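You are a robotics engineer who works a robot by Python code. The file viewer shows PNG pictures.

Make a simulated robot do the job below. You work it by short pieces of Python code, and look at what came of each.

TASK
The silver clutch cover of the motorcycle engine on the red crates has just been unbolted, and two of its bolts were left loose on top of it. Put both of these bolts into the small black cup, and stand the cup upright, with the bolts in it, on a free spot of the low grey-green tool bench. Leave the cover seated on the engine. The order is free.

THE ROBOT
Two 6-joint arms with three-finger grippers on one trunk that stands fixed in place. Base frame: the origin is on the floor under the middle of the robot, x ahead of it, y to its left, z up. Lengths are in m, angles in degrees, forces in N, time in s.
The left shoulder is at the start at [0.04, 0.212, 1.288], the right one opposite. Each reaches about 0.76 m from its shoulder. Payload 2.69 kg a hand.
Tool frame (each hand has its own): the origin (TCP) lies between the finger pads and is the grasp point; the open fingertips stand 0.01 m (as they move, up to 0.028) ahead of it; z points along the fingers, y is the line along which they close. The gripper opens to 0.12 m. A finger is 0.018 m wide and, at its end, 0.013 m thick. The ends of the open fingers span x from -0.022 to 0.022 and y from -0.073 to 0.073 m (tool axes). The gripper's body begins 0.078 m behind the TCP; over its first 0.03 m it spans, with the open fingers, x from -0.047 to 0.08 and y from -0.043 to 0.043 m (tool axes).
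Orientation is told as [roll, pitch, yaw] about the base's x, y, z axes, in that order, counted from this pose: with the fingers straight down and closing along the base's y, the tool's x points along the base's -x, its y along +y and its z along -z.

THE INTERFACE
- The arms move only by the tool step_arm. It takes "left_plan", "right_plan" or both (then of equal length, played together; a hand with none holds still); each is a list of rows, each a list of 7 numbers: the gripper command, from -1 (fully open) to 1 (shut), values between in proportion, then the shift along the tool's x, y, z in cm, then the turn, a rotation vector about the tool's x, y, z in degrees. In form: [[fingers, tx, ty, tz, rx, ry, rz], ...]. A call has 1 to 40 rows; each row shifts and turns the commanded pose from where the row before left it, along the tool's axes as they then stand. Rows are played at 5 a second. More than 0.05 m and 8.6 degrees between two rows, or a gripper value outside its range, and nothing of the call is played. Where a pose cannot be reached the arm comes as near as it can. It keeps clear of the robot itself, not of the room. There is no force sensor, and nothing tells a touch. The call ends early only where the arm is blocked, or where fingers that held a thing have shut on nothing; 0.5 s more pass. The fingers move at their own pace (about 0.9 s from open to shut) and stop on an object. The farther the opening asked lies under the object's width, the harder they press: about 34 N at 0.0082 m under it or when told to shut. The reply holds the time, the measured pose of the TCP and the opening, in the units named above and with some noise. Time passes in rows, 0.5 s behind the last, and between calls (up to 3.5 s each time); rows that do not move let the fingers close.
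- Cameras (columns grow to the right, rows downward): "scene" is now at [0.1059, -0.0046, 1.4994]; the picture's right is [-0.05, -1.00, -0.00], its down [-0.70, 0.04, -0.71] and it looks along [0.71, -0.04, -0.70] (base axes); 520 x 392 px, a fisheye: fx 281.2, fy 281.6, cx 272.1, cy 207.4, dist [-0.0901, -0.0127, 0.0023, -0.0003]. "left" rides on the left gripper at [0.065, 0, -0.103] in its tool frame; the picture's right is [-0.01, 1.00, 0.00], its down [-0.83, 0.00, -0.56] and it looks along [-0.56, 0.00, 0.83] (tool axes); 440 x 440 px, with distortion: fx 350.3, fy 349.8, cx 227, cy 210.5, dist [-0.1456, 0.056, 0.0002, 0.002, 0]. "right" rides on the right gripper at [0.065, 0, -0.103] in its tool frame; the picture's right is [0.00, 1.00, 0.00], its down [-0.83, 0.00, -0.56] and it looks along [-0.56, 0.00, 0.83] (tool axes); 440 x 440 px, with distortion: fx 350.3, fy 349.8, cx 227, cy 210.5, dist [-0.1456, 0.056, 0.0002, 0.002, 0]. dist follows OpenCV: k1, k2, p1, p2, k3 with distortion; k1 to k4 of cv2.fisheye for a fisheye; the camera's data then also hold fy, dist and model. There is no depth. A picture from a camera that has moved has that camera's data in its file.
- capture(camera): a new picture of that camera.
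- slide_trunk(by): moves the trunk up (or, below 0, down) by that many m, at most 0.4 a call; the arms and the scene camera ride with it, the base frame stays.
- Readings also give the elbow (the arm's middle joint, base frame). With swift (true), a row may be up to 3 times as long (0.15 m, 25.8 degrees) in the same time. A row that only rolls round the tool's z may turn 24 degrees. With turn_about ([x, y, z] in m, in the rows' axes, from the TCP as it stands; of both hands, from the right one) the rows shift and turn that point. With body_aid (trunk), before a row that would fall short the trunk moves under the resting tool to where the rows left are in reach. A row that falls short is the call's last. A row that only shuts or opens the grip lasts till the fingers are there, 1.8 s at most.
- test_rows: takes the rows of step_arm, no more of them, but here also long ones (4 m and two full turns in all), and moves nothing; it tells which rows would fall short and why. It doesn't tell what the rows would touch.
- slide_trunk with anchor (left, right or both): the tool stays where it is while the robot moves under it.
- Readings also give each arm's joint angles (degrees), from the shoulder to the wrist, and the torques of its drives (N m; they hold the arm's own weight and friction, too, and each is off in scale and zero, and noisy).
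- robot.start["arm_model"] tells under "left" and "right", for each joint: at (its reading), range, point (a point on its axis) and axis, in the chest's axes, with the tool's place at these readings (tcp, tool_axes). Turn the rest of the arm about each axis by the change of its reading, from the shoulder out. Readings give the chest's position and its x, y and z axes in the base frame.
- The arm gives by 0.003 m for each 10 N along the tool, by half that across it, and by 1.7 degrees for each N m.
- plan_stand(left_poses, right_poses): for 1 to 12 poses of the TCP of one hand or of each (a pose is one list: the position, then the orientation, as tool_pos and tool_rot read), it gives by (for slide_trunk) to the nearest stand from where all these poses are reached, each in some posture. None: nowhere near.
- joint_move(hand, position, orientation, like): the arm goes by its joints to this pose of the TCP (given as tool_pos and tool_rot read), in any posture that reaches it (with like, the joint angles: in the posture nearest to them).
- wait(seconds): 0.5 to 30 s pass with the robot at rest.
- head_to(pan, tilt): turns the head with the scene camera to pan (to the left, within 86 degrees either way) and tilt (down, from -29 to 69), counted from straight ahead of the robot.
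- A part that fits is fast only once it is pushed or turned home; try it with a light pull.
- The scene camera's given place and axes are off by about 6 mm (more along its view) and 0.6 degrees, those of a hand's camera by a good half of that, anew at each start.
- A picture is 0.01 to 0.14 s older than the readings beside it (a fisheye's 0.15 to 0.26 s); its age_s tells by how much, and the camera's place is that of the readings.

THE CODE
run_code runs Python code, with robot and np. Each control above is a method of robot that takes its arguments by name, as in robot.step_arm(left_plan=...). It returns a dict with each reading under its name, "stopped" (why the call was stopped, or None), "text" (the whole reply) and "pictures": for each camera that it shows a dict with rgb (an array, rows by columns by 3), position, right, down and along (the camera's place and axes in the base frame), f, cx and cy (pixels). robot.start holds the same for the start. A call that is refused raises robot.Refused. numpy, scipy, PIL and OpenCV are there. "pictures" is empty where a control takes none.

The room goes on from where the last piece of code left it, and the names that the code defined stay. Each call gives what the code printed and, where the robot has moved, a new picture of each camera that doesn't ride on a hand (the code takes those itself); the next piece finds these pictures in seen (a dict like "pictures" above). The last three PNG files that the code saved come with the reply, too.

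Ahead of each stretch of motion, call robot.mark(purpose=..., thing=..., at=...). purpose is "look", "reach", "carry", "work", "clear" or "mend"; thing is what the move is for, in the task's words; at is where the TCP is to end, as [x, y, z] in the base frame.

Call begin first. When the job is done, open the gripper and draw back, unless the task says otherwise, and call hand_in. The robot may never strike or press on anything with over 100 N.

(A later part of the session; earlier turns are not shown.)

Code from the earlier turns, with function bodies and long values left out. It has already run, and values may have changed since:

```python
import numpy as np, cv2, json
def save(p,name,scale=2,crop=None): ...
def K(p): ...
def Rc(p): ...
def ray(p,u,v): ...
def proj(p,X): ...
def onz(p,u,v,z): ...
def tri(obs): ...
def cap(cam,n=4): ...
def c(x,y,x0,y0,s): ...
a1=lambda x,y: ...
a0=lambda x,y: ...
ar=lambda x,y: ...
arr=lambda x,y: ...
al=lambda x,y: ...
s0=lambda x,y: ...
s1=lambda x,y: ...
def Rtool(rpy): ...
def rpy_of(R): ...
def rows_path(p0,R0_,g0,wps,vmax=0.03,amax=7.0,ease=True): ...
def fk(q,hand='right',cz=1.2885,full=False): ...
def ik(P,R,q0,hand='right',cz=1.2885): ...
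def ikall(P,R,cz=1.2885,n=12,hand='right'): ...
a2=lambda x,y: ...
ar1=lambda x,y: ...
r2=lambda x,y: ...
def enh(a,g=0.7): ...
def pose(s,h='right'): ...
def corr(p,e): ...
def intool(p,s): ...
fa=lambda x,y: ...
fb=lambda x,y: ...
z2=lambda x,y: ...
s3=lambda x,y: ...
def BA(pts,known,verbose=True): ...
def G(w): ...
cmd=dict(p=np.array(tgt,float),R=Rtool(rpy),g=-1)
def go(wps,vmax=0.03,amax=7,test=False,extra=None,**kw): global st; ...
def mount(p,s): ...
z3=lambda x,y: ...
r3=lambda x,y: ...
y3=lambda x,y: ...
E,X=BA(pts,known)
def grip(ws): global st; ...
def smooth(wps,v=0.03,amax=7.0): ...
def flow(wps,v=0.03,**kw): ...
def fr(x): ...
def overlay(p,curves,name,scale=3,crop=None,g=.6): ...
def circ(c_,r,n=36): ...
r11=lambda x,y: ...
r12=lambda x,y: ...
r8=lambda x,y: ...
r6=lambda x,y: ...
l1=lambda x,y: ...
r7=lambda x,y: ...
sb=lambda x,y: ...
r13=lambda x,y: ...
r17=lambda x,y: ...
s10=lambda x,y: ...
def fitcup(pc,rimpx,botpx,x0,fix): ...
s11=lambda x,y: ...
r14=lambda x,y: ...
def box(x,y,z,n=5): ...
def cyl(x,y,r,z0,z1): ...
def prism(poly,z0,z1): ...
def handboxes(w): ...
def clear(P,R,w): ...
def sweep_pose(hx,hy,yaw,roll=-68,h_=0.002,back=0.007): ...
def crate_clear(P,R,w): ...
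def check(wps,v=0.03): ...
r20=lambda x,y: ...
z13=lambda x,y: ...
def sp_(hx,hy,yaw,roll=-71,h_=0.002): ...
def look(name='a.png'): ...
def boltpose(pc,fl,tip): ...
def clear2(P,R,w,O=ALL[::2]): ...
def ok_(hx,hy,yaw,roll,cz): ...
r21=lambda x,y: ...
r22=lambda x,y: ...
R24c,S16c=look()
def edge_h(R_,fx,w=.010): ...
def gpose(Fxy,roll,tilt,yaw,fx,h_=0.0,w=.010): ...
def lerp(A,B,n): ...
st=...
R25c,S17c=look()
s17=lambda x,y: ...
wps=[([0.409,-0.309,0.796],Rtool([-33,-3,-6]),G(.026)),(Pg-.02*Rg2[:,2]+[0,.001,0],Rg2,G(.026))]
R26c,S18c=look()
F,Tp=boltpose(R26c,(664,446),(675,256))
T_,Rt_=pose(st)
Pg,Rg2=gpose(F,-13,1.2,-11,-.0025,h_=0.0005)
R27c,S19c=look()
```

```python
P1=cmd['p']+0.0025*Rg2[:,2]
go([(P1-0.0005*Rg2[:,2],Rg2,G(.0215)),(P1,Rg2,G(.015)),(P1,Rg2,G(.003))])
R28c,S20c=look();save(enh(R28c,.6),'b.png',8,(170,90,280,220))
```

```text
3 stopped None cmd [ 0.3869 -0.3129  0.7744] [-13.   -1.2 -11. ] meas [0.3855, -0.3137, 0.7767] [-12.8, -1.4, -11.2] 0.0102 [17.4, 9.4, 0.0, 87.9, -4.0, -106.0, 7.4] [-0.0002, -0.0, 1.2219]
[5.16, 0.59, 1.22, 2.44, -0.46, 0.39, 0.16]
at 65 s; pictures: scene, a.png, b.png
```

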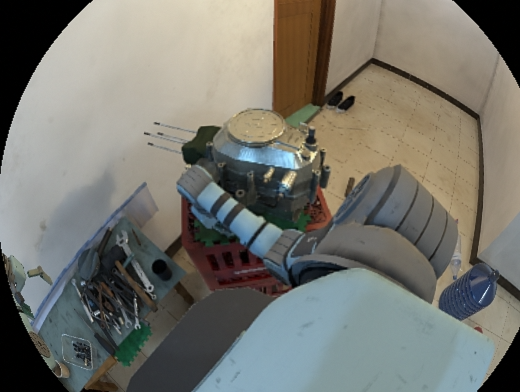

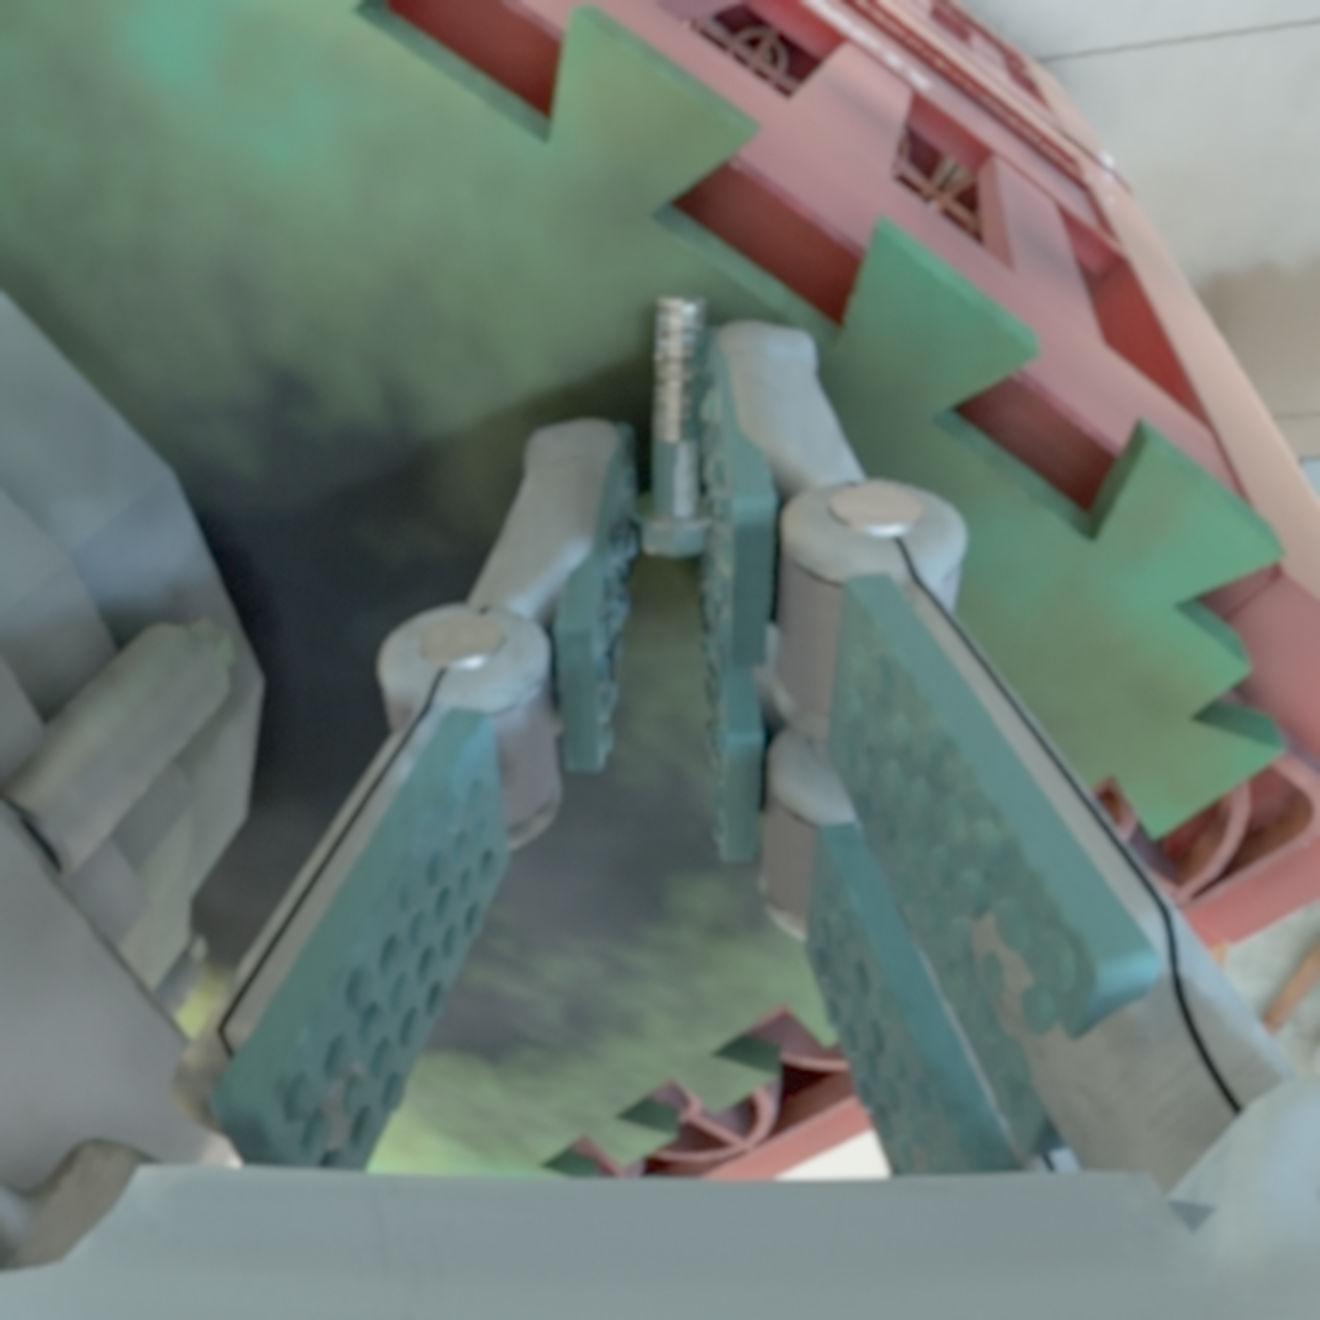

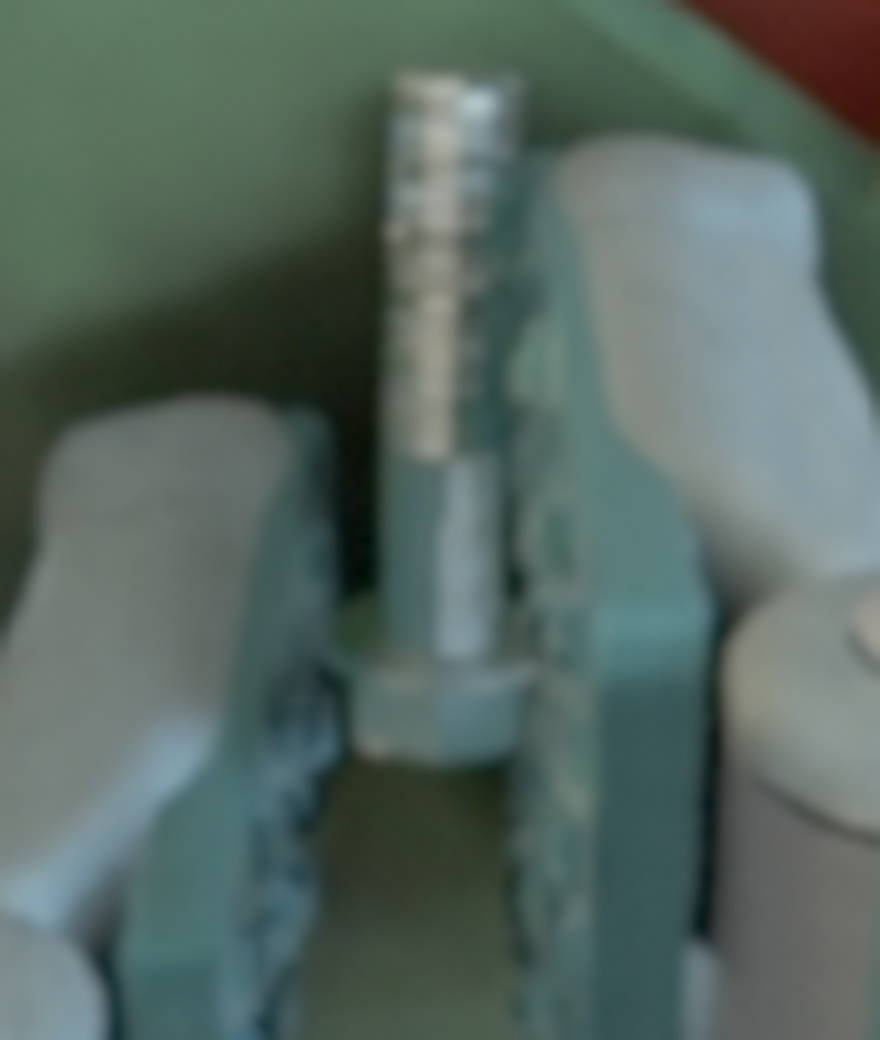

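```python
for pt in [(.40,-.295),(.40,-.288),(.405,-.283),(.41,-.278),(.395,-.295),(.415,-.272)]:
    out=[]
    for roll,yaw in [(-4,-11),(-4,0),(-2,-11),(-2,0),(-2,-20)]:
        P_,R_=gpose(pt,roll,0,yaw,-.003);out.append((roll,yaw,clear(P_,R_,.016)[:2]))
    print(pt,round(pt[0]-pt[1],3),out)
```

```text
(0.4, -0.295) 0.695 [(-4, -11, (0.0037, 'ear1')), (-4, 0, (0.0045, 'block')), (-2, -11, (0.0002, 'ear1')), (-2, 0, (0.0008, 'block')), (-2, -20, (-0.001, 'ear1'))]
(0.4, -0.288) 0.688 [(-4, -11, (0.0103, 'ear1')), (-4, 0, (0.0096, 'ear1')), (-2, -11, (0.0065, 'ear1')), (-2, 0, (0.006, 'ear1')), (-2, -20, (0.0031, 'ear1'))]
(0.405, -0.283) 0.688 [(-4, -11, (0.0095, 'ear1')), (-4, 0, (0.0082, 'ear1')), (-2, -11, (0.0066, 'ear1')), (-2, 0, (0.0066, 'ear1')), (-2, -20, (0.0053, 'ear1'))]
(0.41, -0.278) 0.688 [(-4, -11, (0.0105, 'ear1')), (-4, 0, (0.0081, 'ear1')), (-2, -11, (0.0064, 'ear1')), (-2, 0, (0.0054, 'ear1')), (-2, -20, (0.0076, 'ear1'))]
(0.395, -0.295) 0.69 [(-4, -11, (0.0051, 'ear1')), (-4, 0, (0.0067, 'block')), (-2, -11, (0.003, 'ear1')), (-2, 0, (0.0051, 'block')), (-2, -20, (0.0037, 'ear1'))]
(0.415, -0.272) 0.687 [(-4, -11, (0.0109, 'ear1')), (-4, 0, (0.0119, 'ear1')), (-2, -11, (0.0086, 'ear1')), (-2, 0, (0.008, 'ear1')), (-2, -20, (0.008, 'ear1'))]
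at 65 s; pictures: none, as the robot has not moved
```

```python
Pn,Rn=gpose((.412,-.278),-4,0,-1,-.003,h_=0.0005);print(Pn,clear(Pn,Rn,.018));gh=cmd['g']
robot.mark(purpose='mend',thing='seat the grip on the second bolt deeper',at=list(map(float,Pn)))
wps=[(cmd['p']-0.008*Rg2[:,2],Rg2,gh),([.398,-.292,.784],Rtool([-10,-.5,-7]),gh),(Pn+[0,0,.0055],Rn,gh)]
print([clear(a_,b_,.01)[0] for a_,b_,_ in smooth(wps,.01)])
flow(wps,0.01)
R29c,S21c=look();save(enh(R29c,.6),'b.png',8,(170,90,280,220))
```

```text
[ 0.409  -0.2762  0.7742] (0.0069, 'ear1', 4)
[0.0054, 0.0065, 0.0095, 0.0117, 0.0097, 0.0077, 0.0066]
7 stopped None cmd [ 0.409  -0.2762  0.7797] [-4.  0. -1.] meas [0.408, -0.2777, 0.7791] [-3.6, 0.0, -1.0] 0.0102 [21.2, 8.6, 0.0, 84.3, 4.6, -105.6, -0.9] [0.0008, -0.0002, 1.2211]
[5.71, -0.06, 1.05, 3.86, -0.1, -0.08, 0.05]
at 67 s; pictures: scene, a.png, b.png
```

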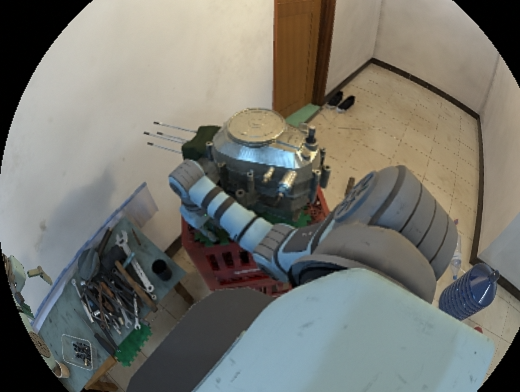

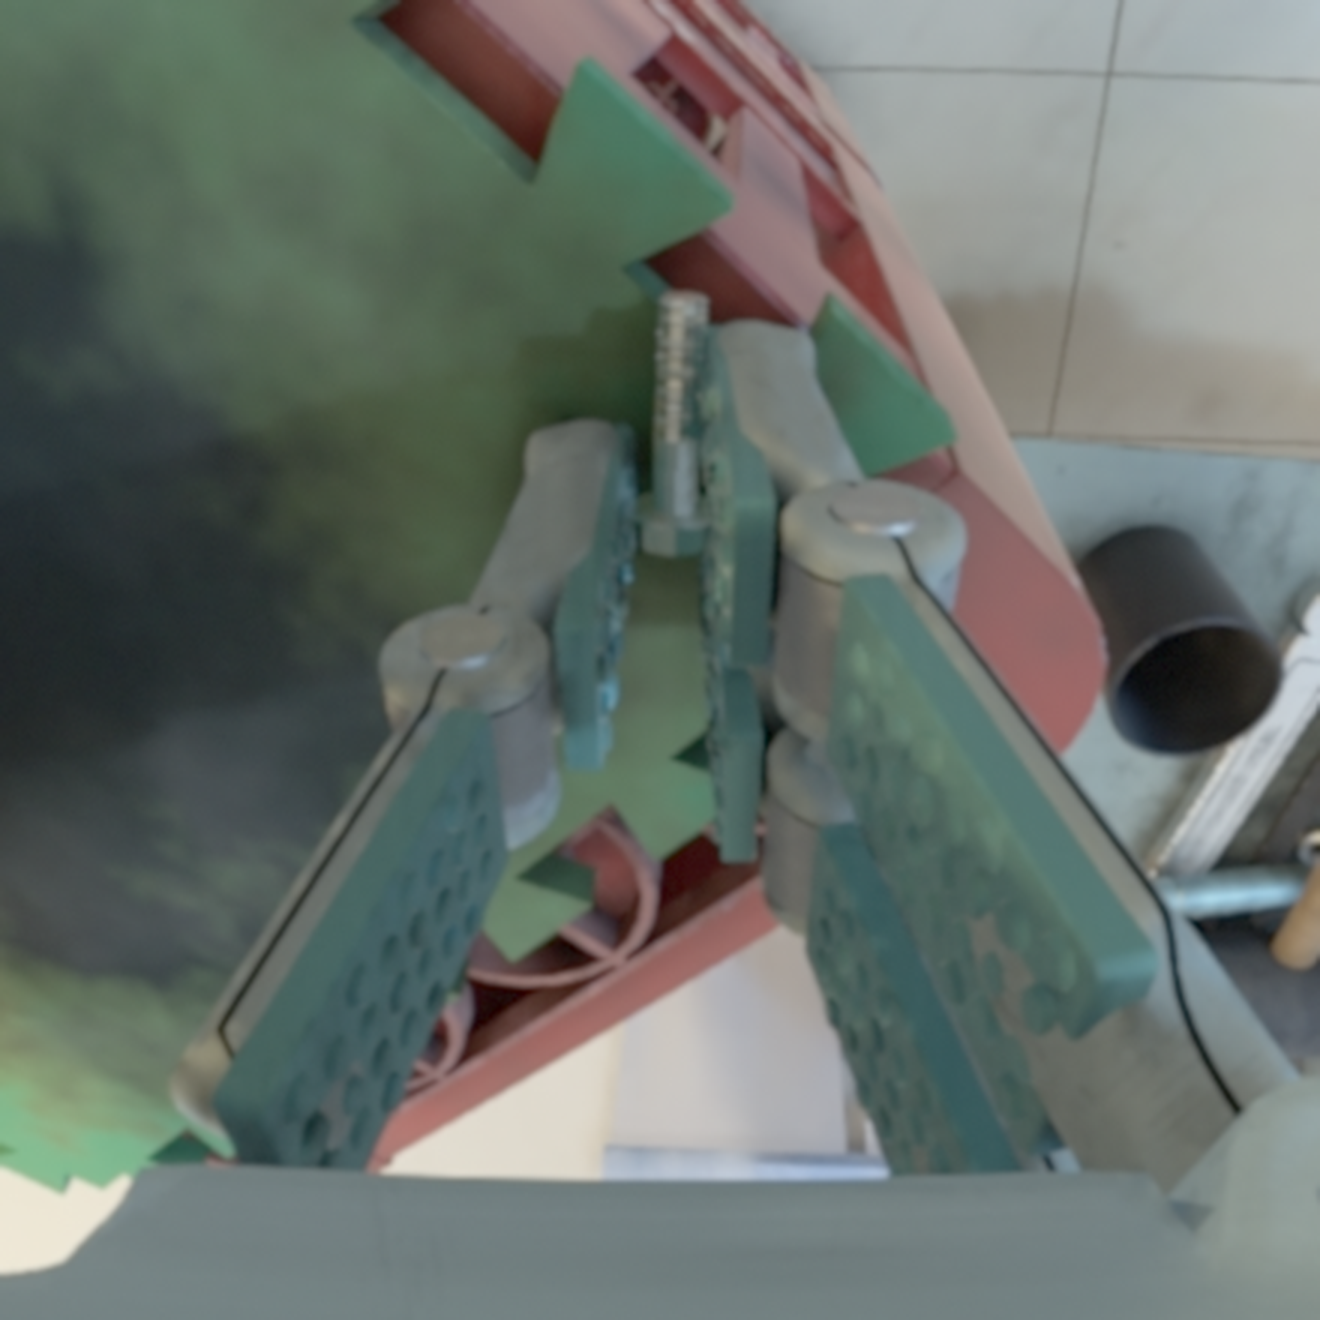

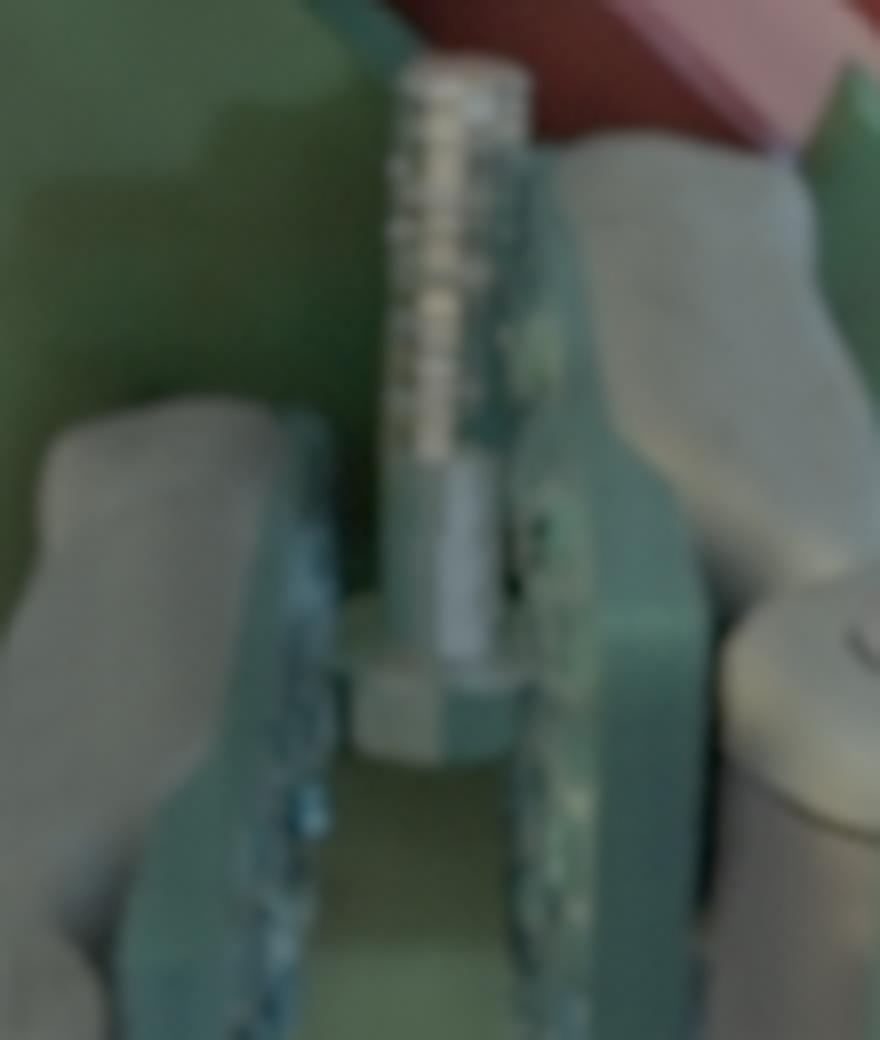

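```python
P1=cmd['p'].copy();P2=P1+0.006*Rn[:,2]+[0.0005,0,0]
go([(P1,Rn,G(.016)),(P1+(P2-P1)*.5,Rn,G(.016)),(P2,Rn,G(.016)),(P2,Rn,G(.016)),(P2,Rn,G(.003))])
R30c,S22c=look();save(enh(R30c,.6),'b.png',8,(170,90,280,220))
```

```text
5 stopped None cmd [ 0.4095 -0.2766  0.7737] [-4.  0. -1.] meas [0.4084, -0.2778, 0.7742] [-3.4, 0.1, -1.0] 0.0091 [21.3, 8.6, 0.0, 83.0, 4.7, -104.4, -1.0] [0.0003, 0.0007, 1.2223]
[5.83, 0.92, 1.22, 3.02, -0.51, 0.32, 0.13]
at 69 s; pictures: scene, a.png, b.png
```

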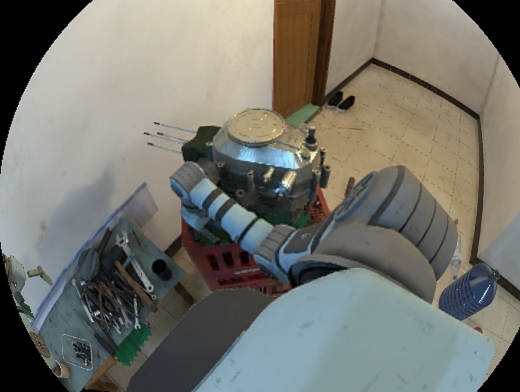

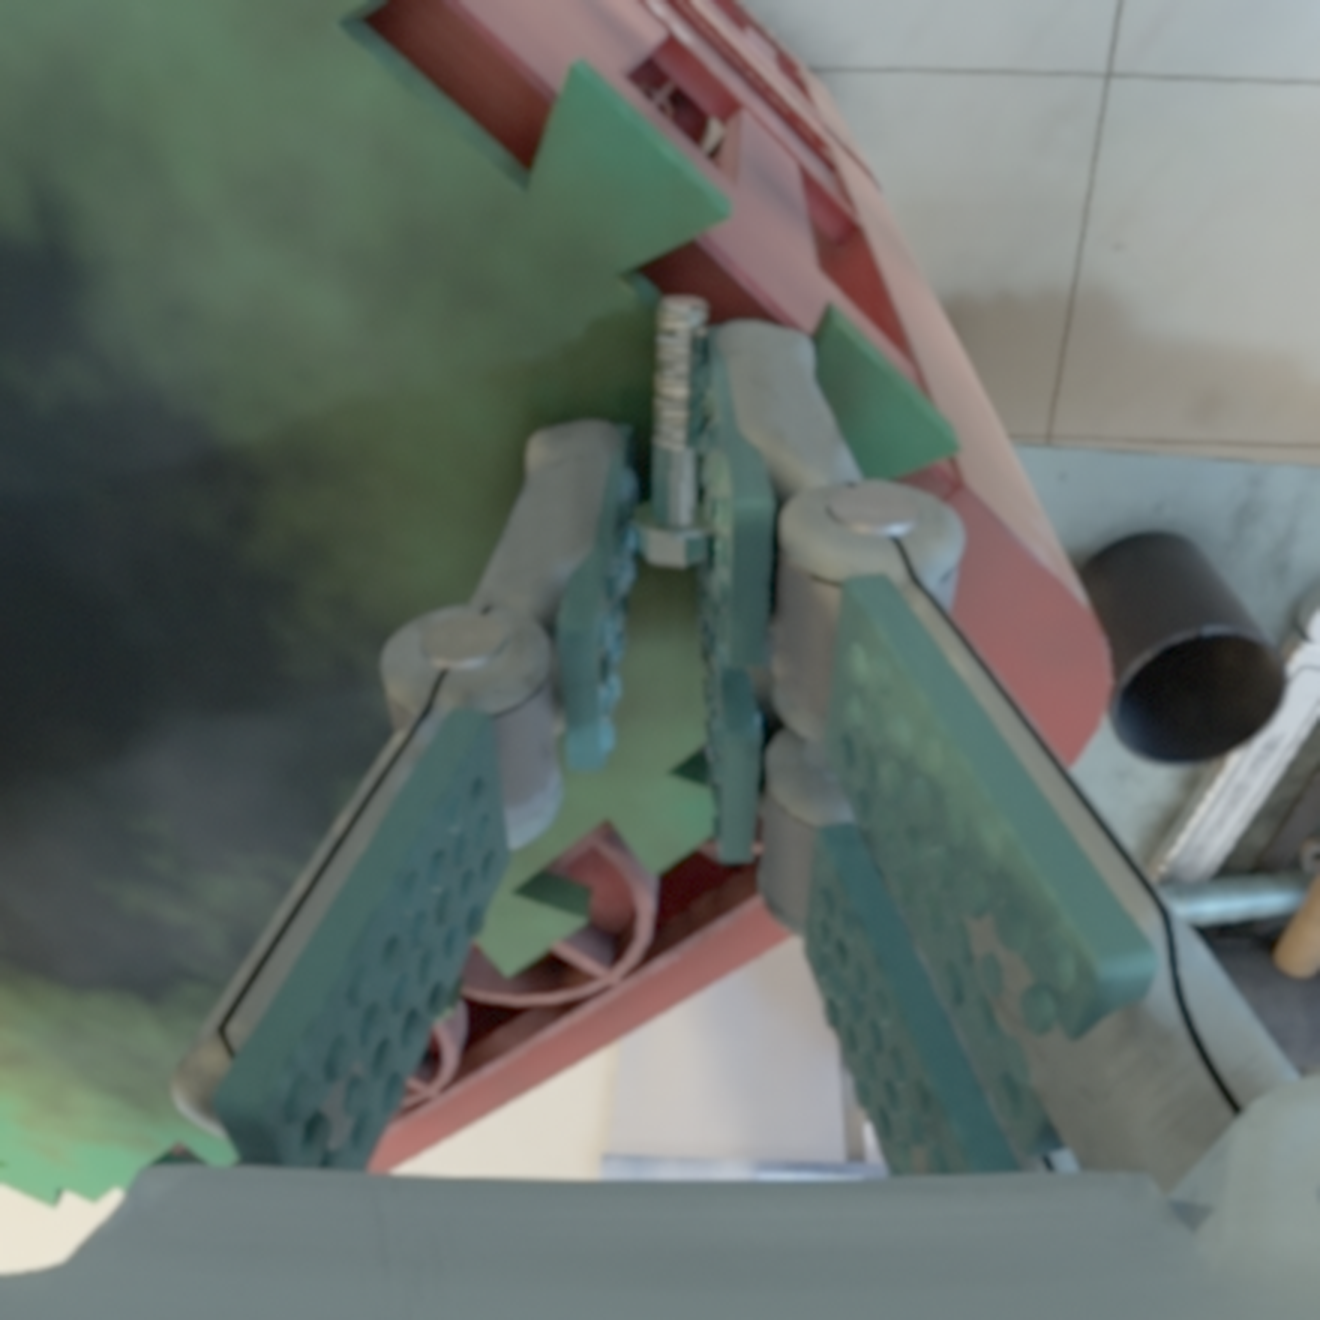

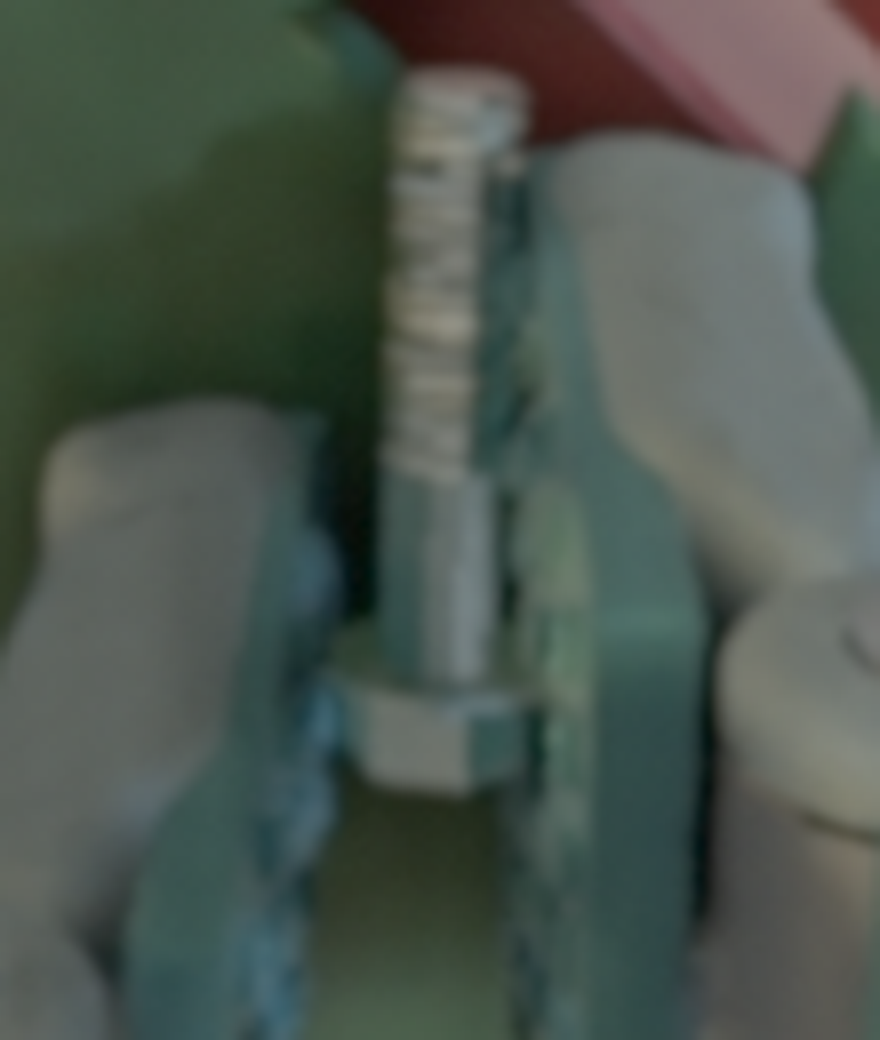

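```python
gh=cmd['g'];p0=cmd['p'].copy()
robot.mark(purpose='carry',thing='second bolt into the small black cup',at=[0.551,-0.122,0.626])
wps=[(p0+[0,.003,.012],Rtool([-4,-1,-1]),gh),([.445,-.225,.792],Rtool([-2,-6,2]),gh),([.50,-.165,.788],Rtool([0,-9,6]),gh),([.535,-.124,.775],Rtool([0,-10,8]),gh)]
print([(clear(a_,b_,.01)[0],crate_clear(a_,b_,.01)) for a_,b_,_ in smooth(wps,.02)])
flow(wps,0.02)
R31c,S23c=look();save(enh(R31c,.4),'b.png',10,(175,0,285,90))
```

```text
[(0.0074, 0.0072), (0.0117, 0.0125), (0.0232, 0.0149), (0.0302, 0.0161), (0.0307, 0.0162), (0.0334, 0.0157), (0.0425, 0.015), (0.0546, 0.0205), (0.0667, 0.0353), (0.079, 0.0524), (0.091, 0.0701), (0.0994, 0.0823), (0.1038, 0.088)]
13 stopped None cmd [ 0.535 -0.124  0.775] [  0. -10.   8.] meas [0.5347, -0.1261, 0.7773] [0.0, -10.0, 7.7] 0.0091 [44.2, -9.6, 0.0, 42.4, -6.7, -77.0, -0.6] [0.0007, 0.0006, 1.2223]
[8.46, -2.8, 0.98, 3.29, 0.07, 0.28, 0.17]
at 72 s; pictures: scene, a.png, b.png
```

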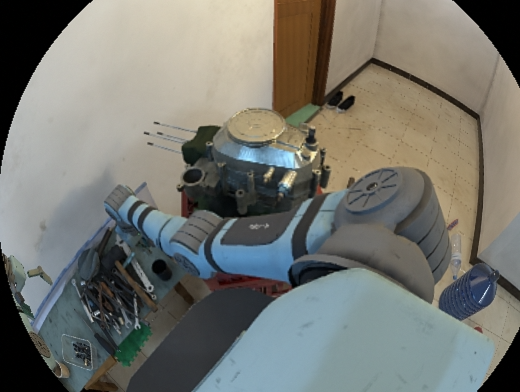

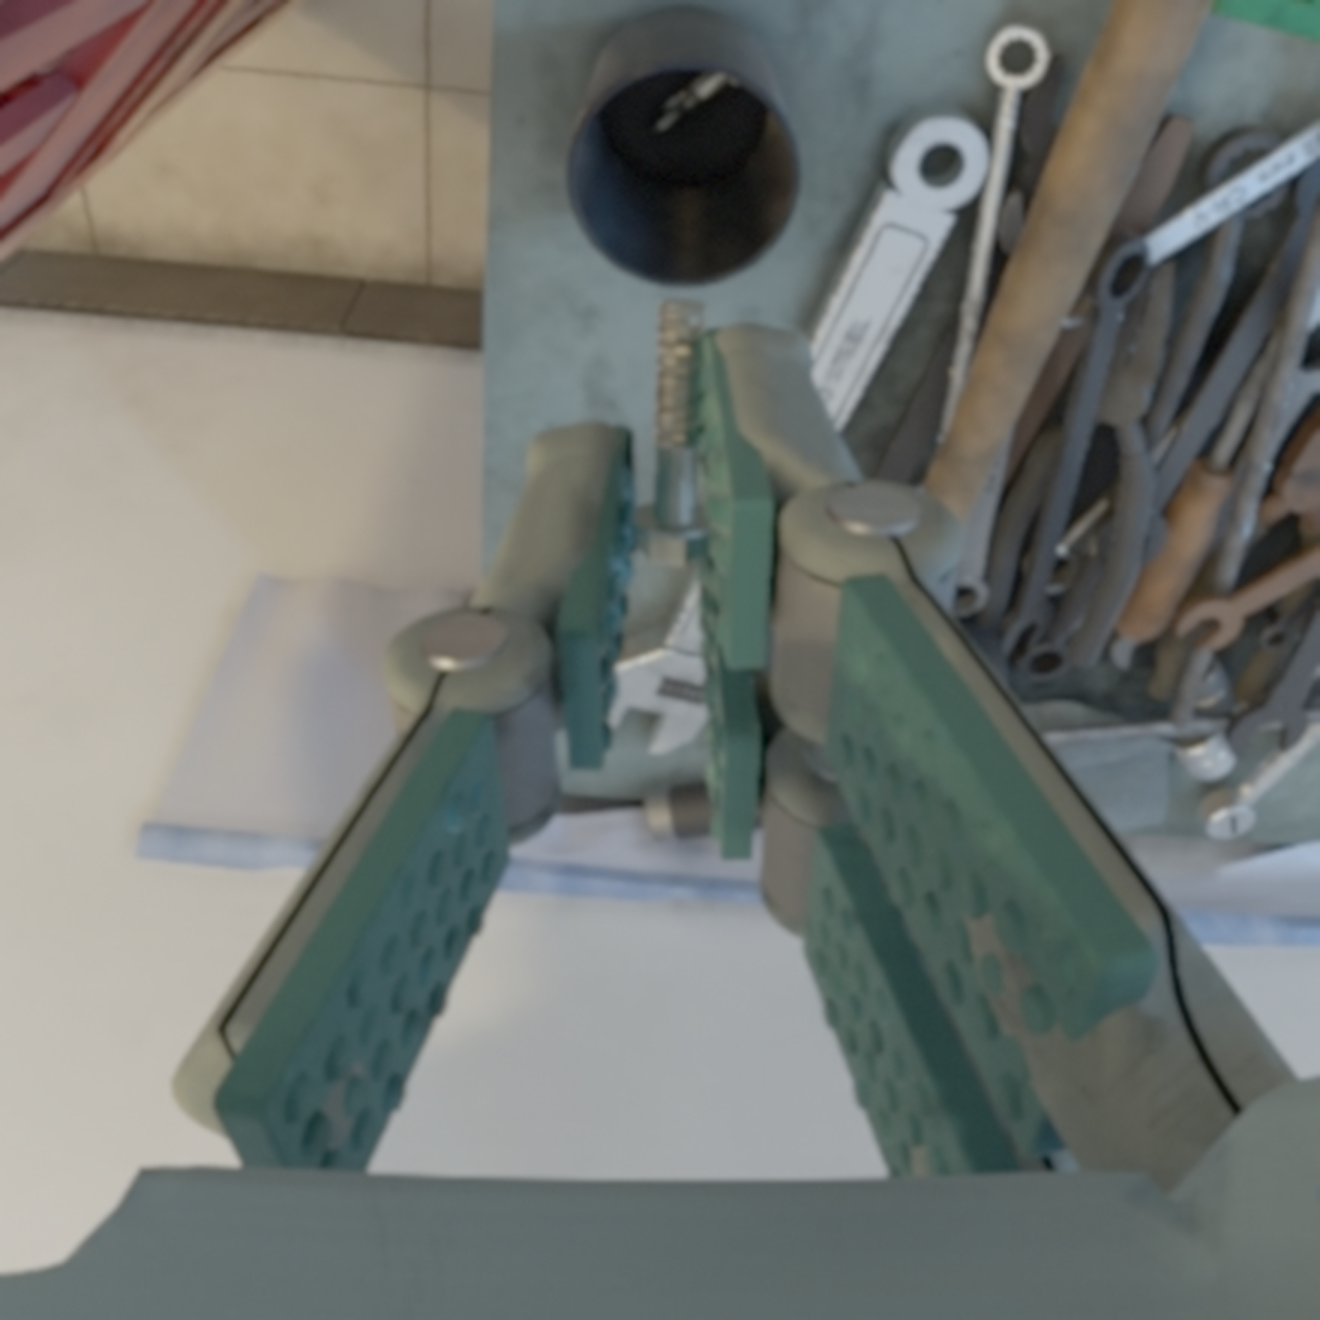

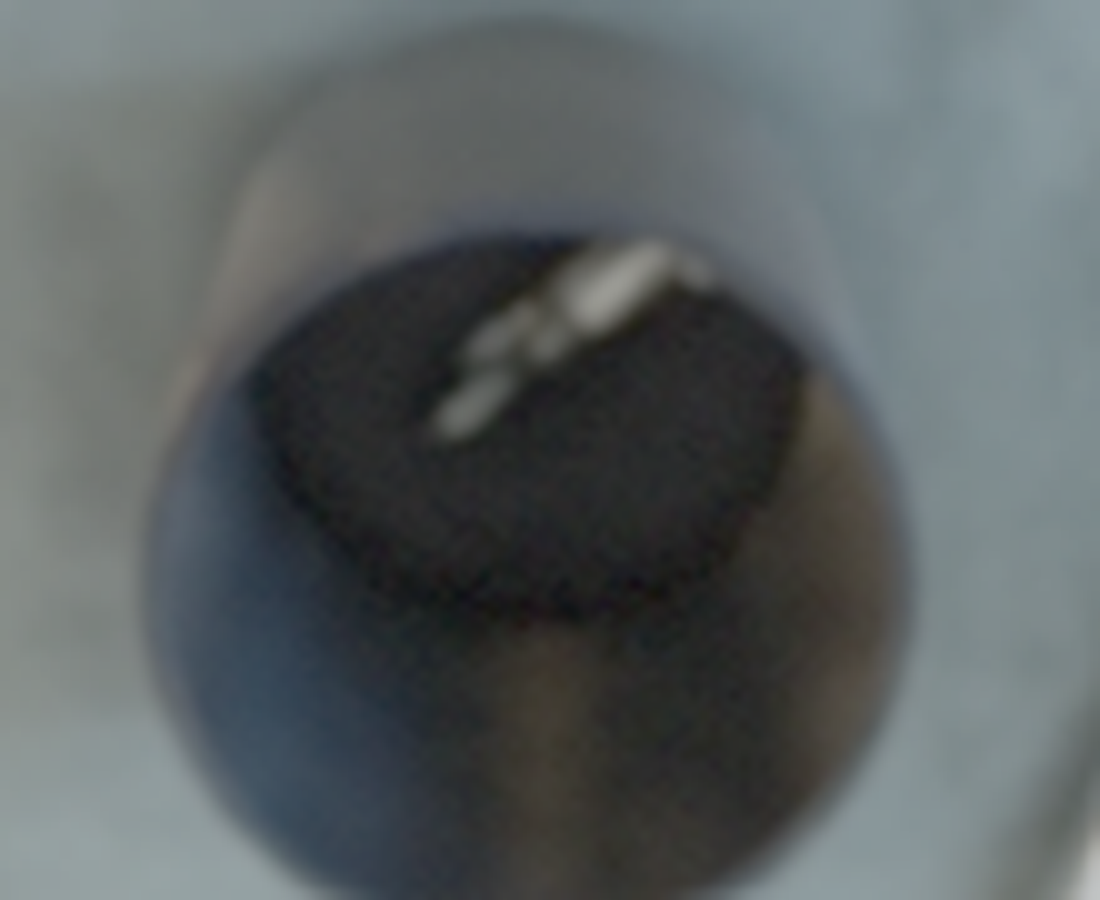

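```python
st=robot.slide_trunk(by=-0.115);print(st['stopped'],st['right_tool_pos'],st['right_tool_rot'],st['right_grip_width'],st['chest position'])
cmd.update(p=pose(st)[0],R=pose(st)[1])
Rr=Rtool([0,-24,8]);Pr=np.array([.553,-.1235,.607])-Rr@[.009,0,.023];print(Pr)
if st['right_grip_width']>0.007:
    flow([((cmd['p']+Pr)/2+[0,0,.003],Rtool([0,-18,8]),gh),(Pr,Rr,gh)],0.012)
R32c,S24c=look();overlay(R32c,[circ([.553,-.1213,.6004],.029)],'a.png',3,g=.55);save(enh(S24c,.6),'b.png',8,(80,170,200,300))
```

```text
None [0.5345, -0.1254, 0.6629] [0.1, -10.1, 7.7] 0.0091 [-0.0004, 0.0004, 1.1086]
[ 0.5519 -0.1237  0.6317]
5 stopped None cmd [ 0.5519 -0.1237  0.6317] [  0. -24.   8.] meas [0.552, -0.1235, 0.631] [0.3, -24.0, 7.9] 0.0091 [35.6, -9.0, 0.0, 46.8, -6.1, -58.9, -2.2] [-0.0001, 0.0004, 1.1086]
[7.61, -3.24, 0.95, 3.85, 0.09, 0.58, 0.1]
at 75 s; pictures: scene, a.png, b.png
```

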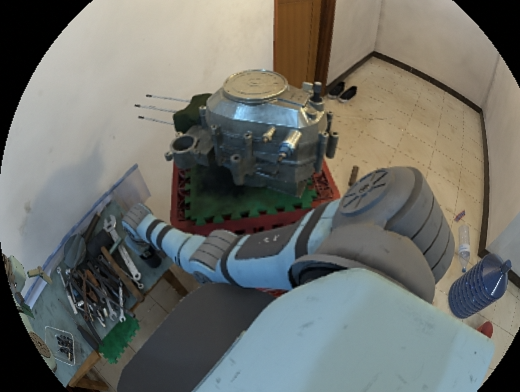

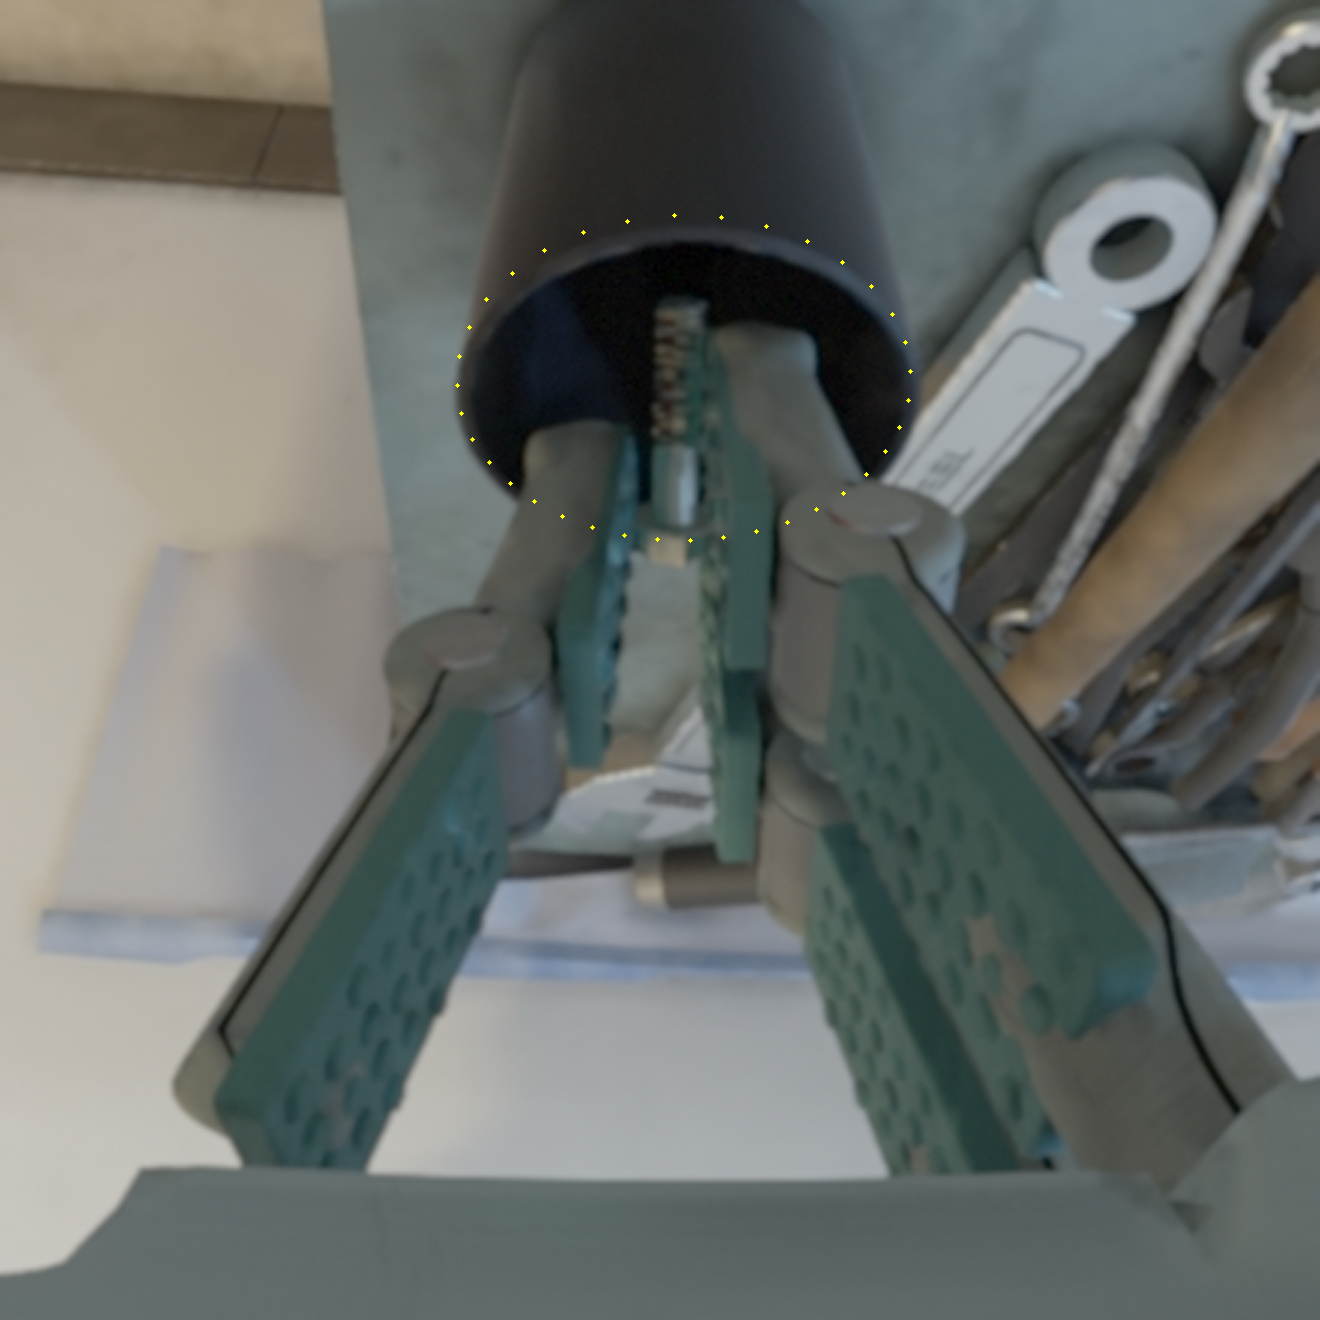

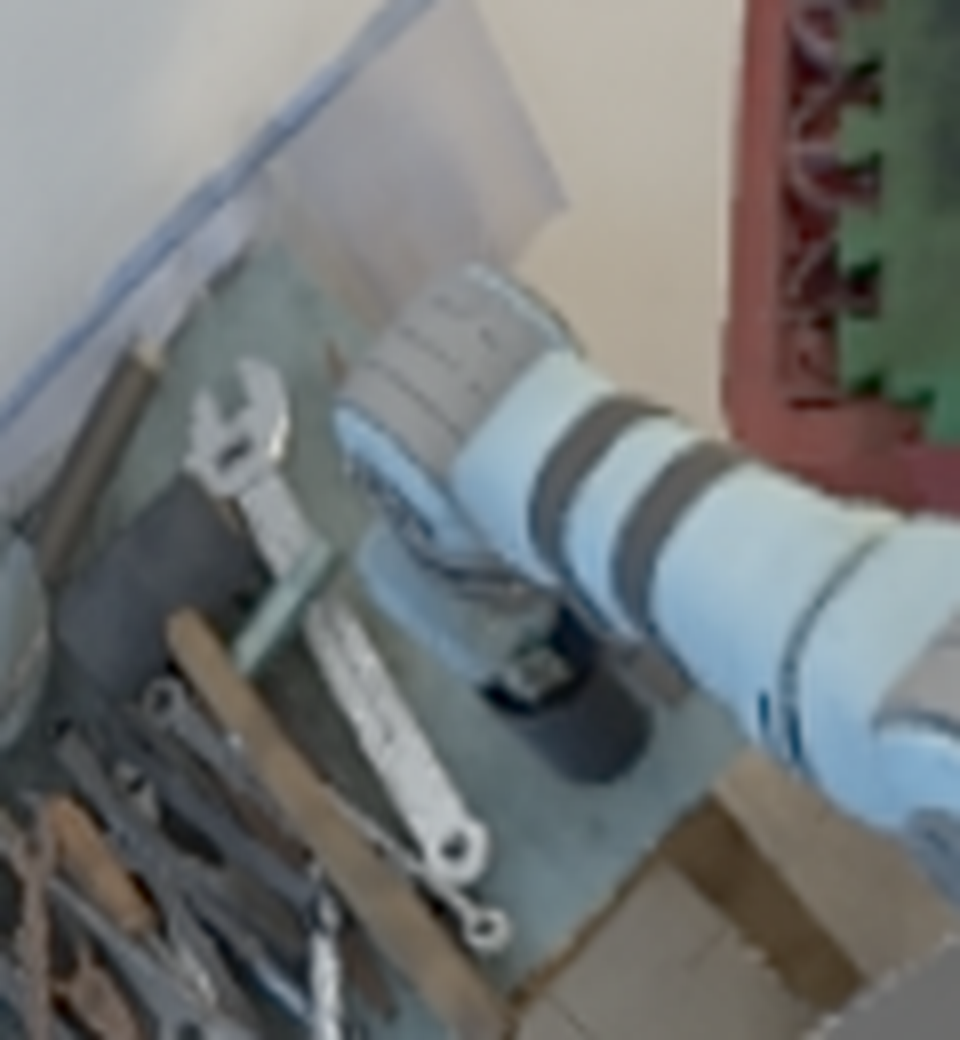

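```python
robot.mark(purpose='clear',thing='second bolt in the small black cup',at=[0.548,-0.122,0.78])
grip([0.02])
flow([(Pr+[-.001,0,.03],Rtool([0,-21,8]),G(.025)),([.548,-.122,.78],Rtool([0,-5,8]),-1)],0.03)
R33c,S25c=look();R33c=corr(mount(cap('right',12),st),E['r']);save(enh(R33c,.45),'b.png',10,(170,0,280,95));save(enh(S25c,.8),'c.png',3)
```

```text
None [0.552, -0.1233, 0.6307] [0.0, -24.1, 8.1] 0.0202
7 stopped None cmd [ 0.548 -0.122  0.78 ] [-0. -5.  8.] meas [0.5467, -0.123, 0.7805] [0.2, -5.1, 8.1] 0.1203 [54.9, -10.6, 0.0, 49.3, -6.1, -99.5, -1.1] [-0.0002, 0.0004, 1.1086]
[9.68, -3.27, 1.31, 3.31, -0.07, -0.01, 0.27]
at 78 s; pictures: scene, a.png, b.png, c.png
```

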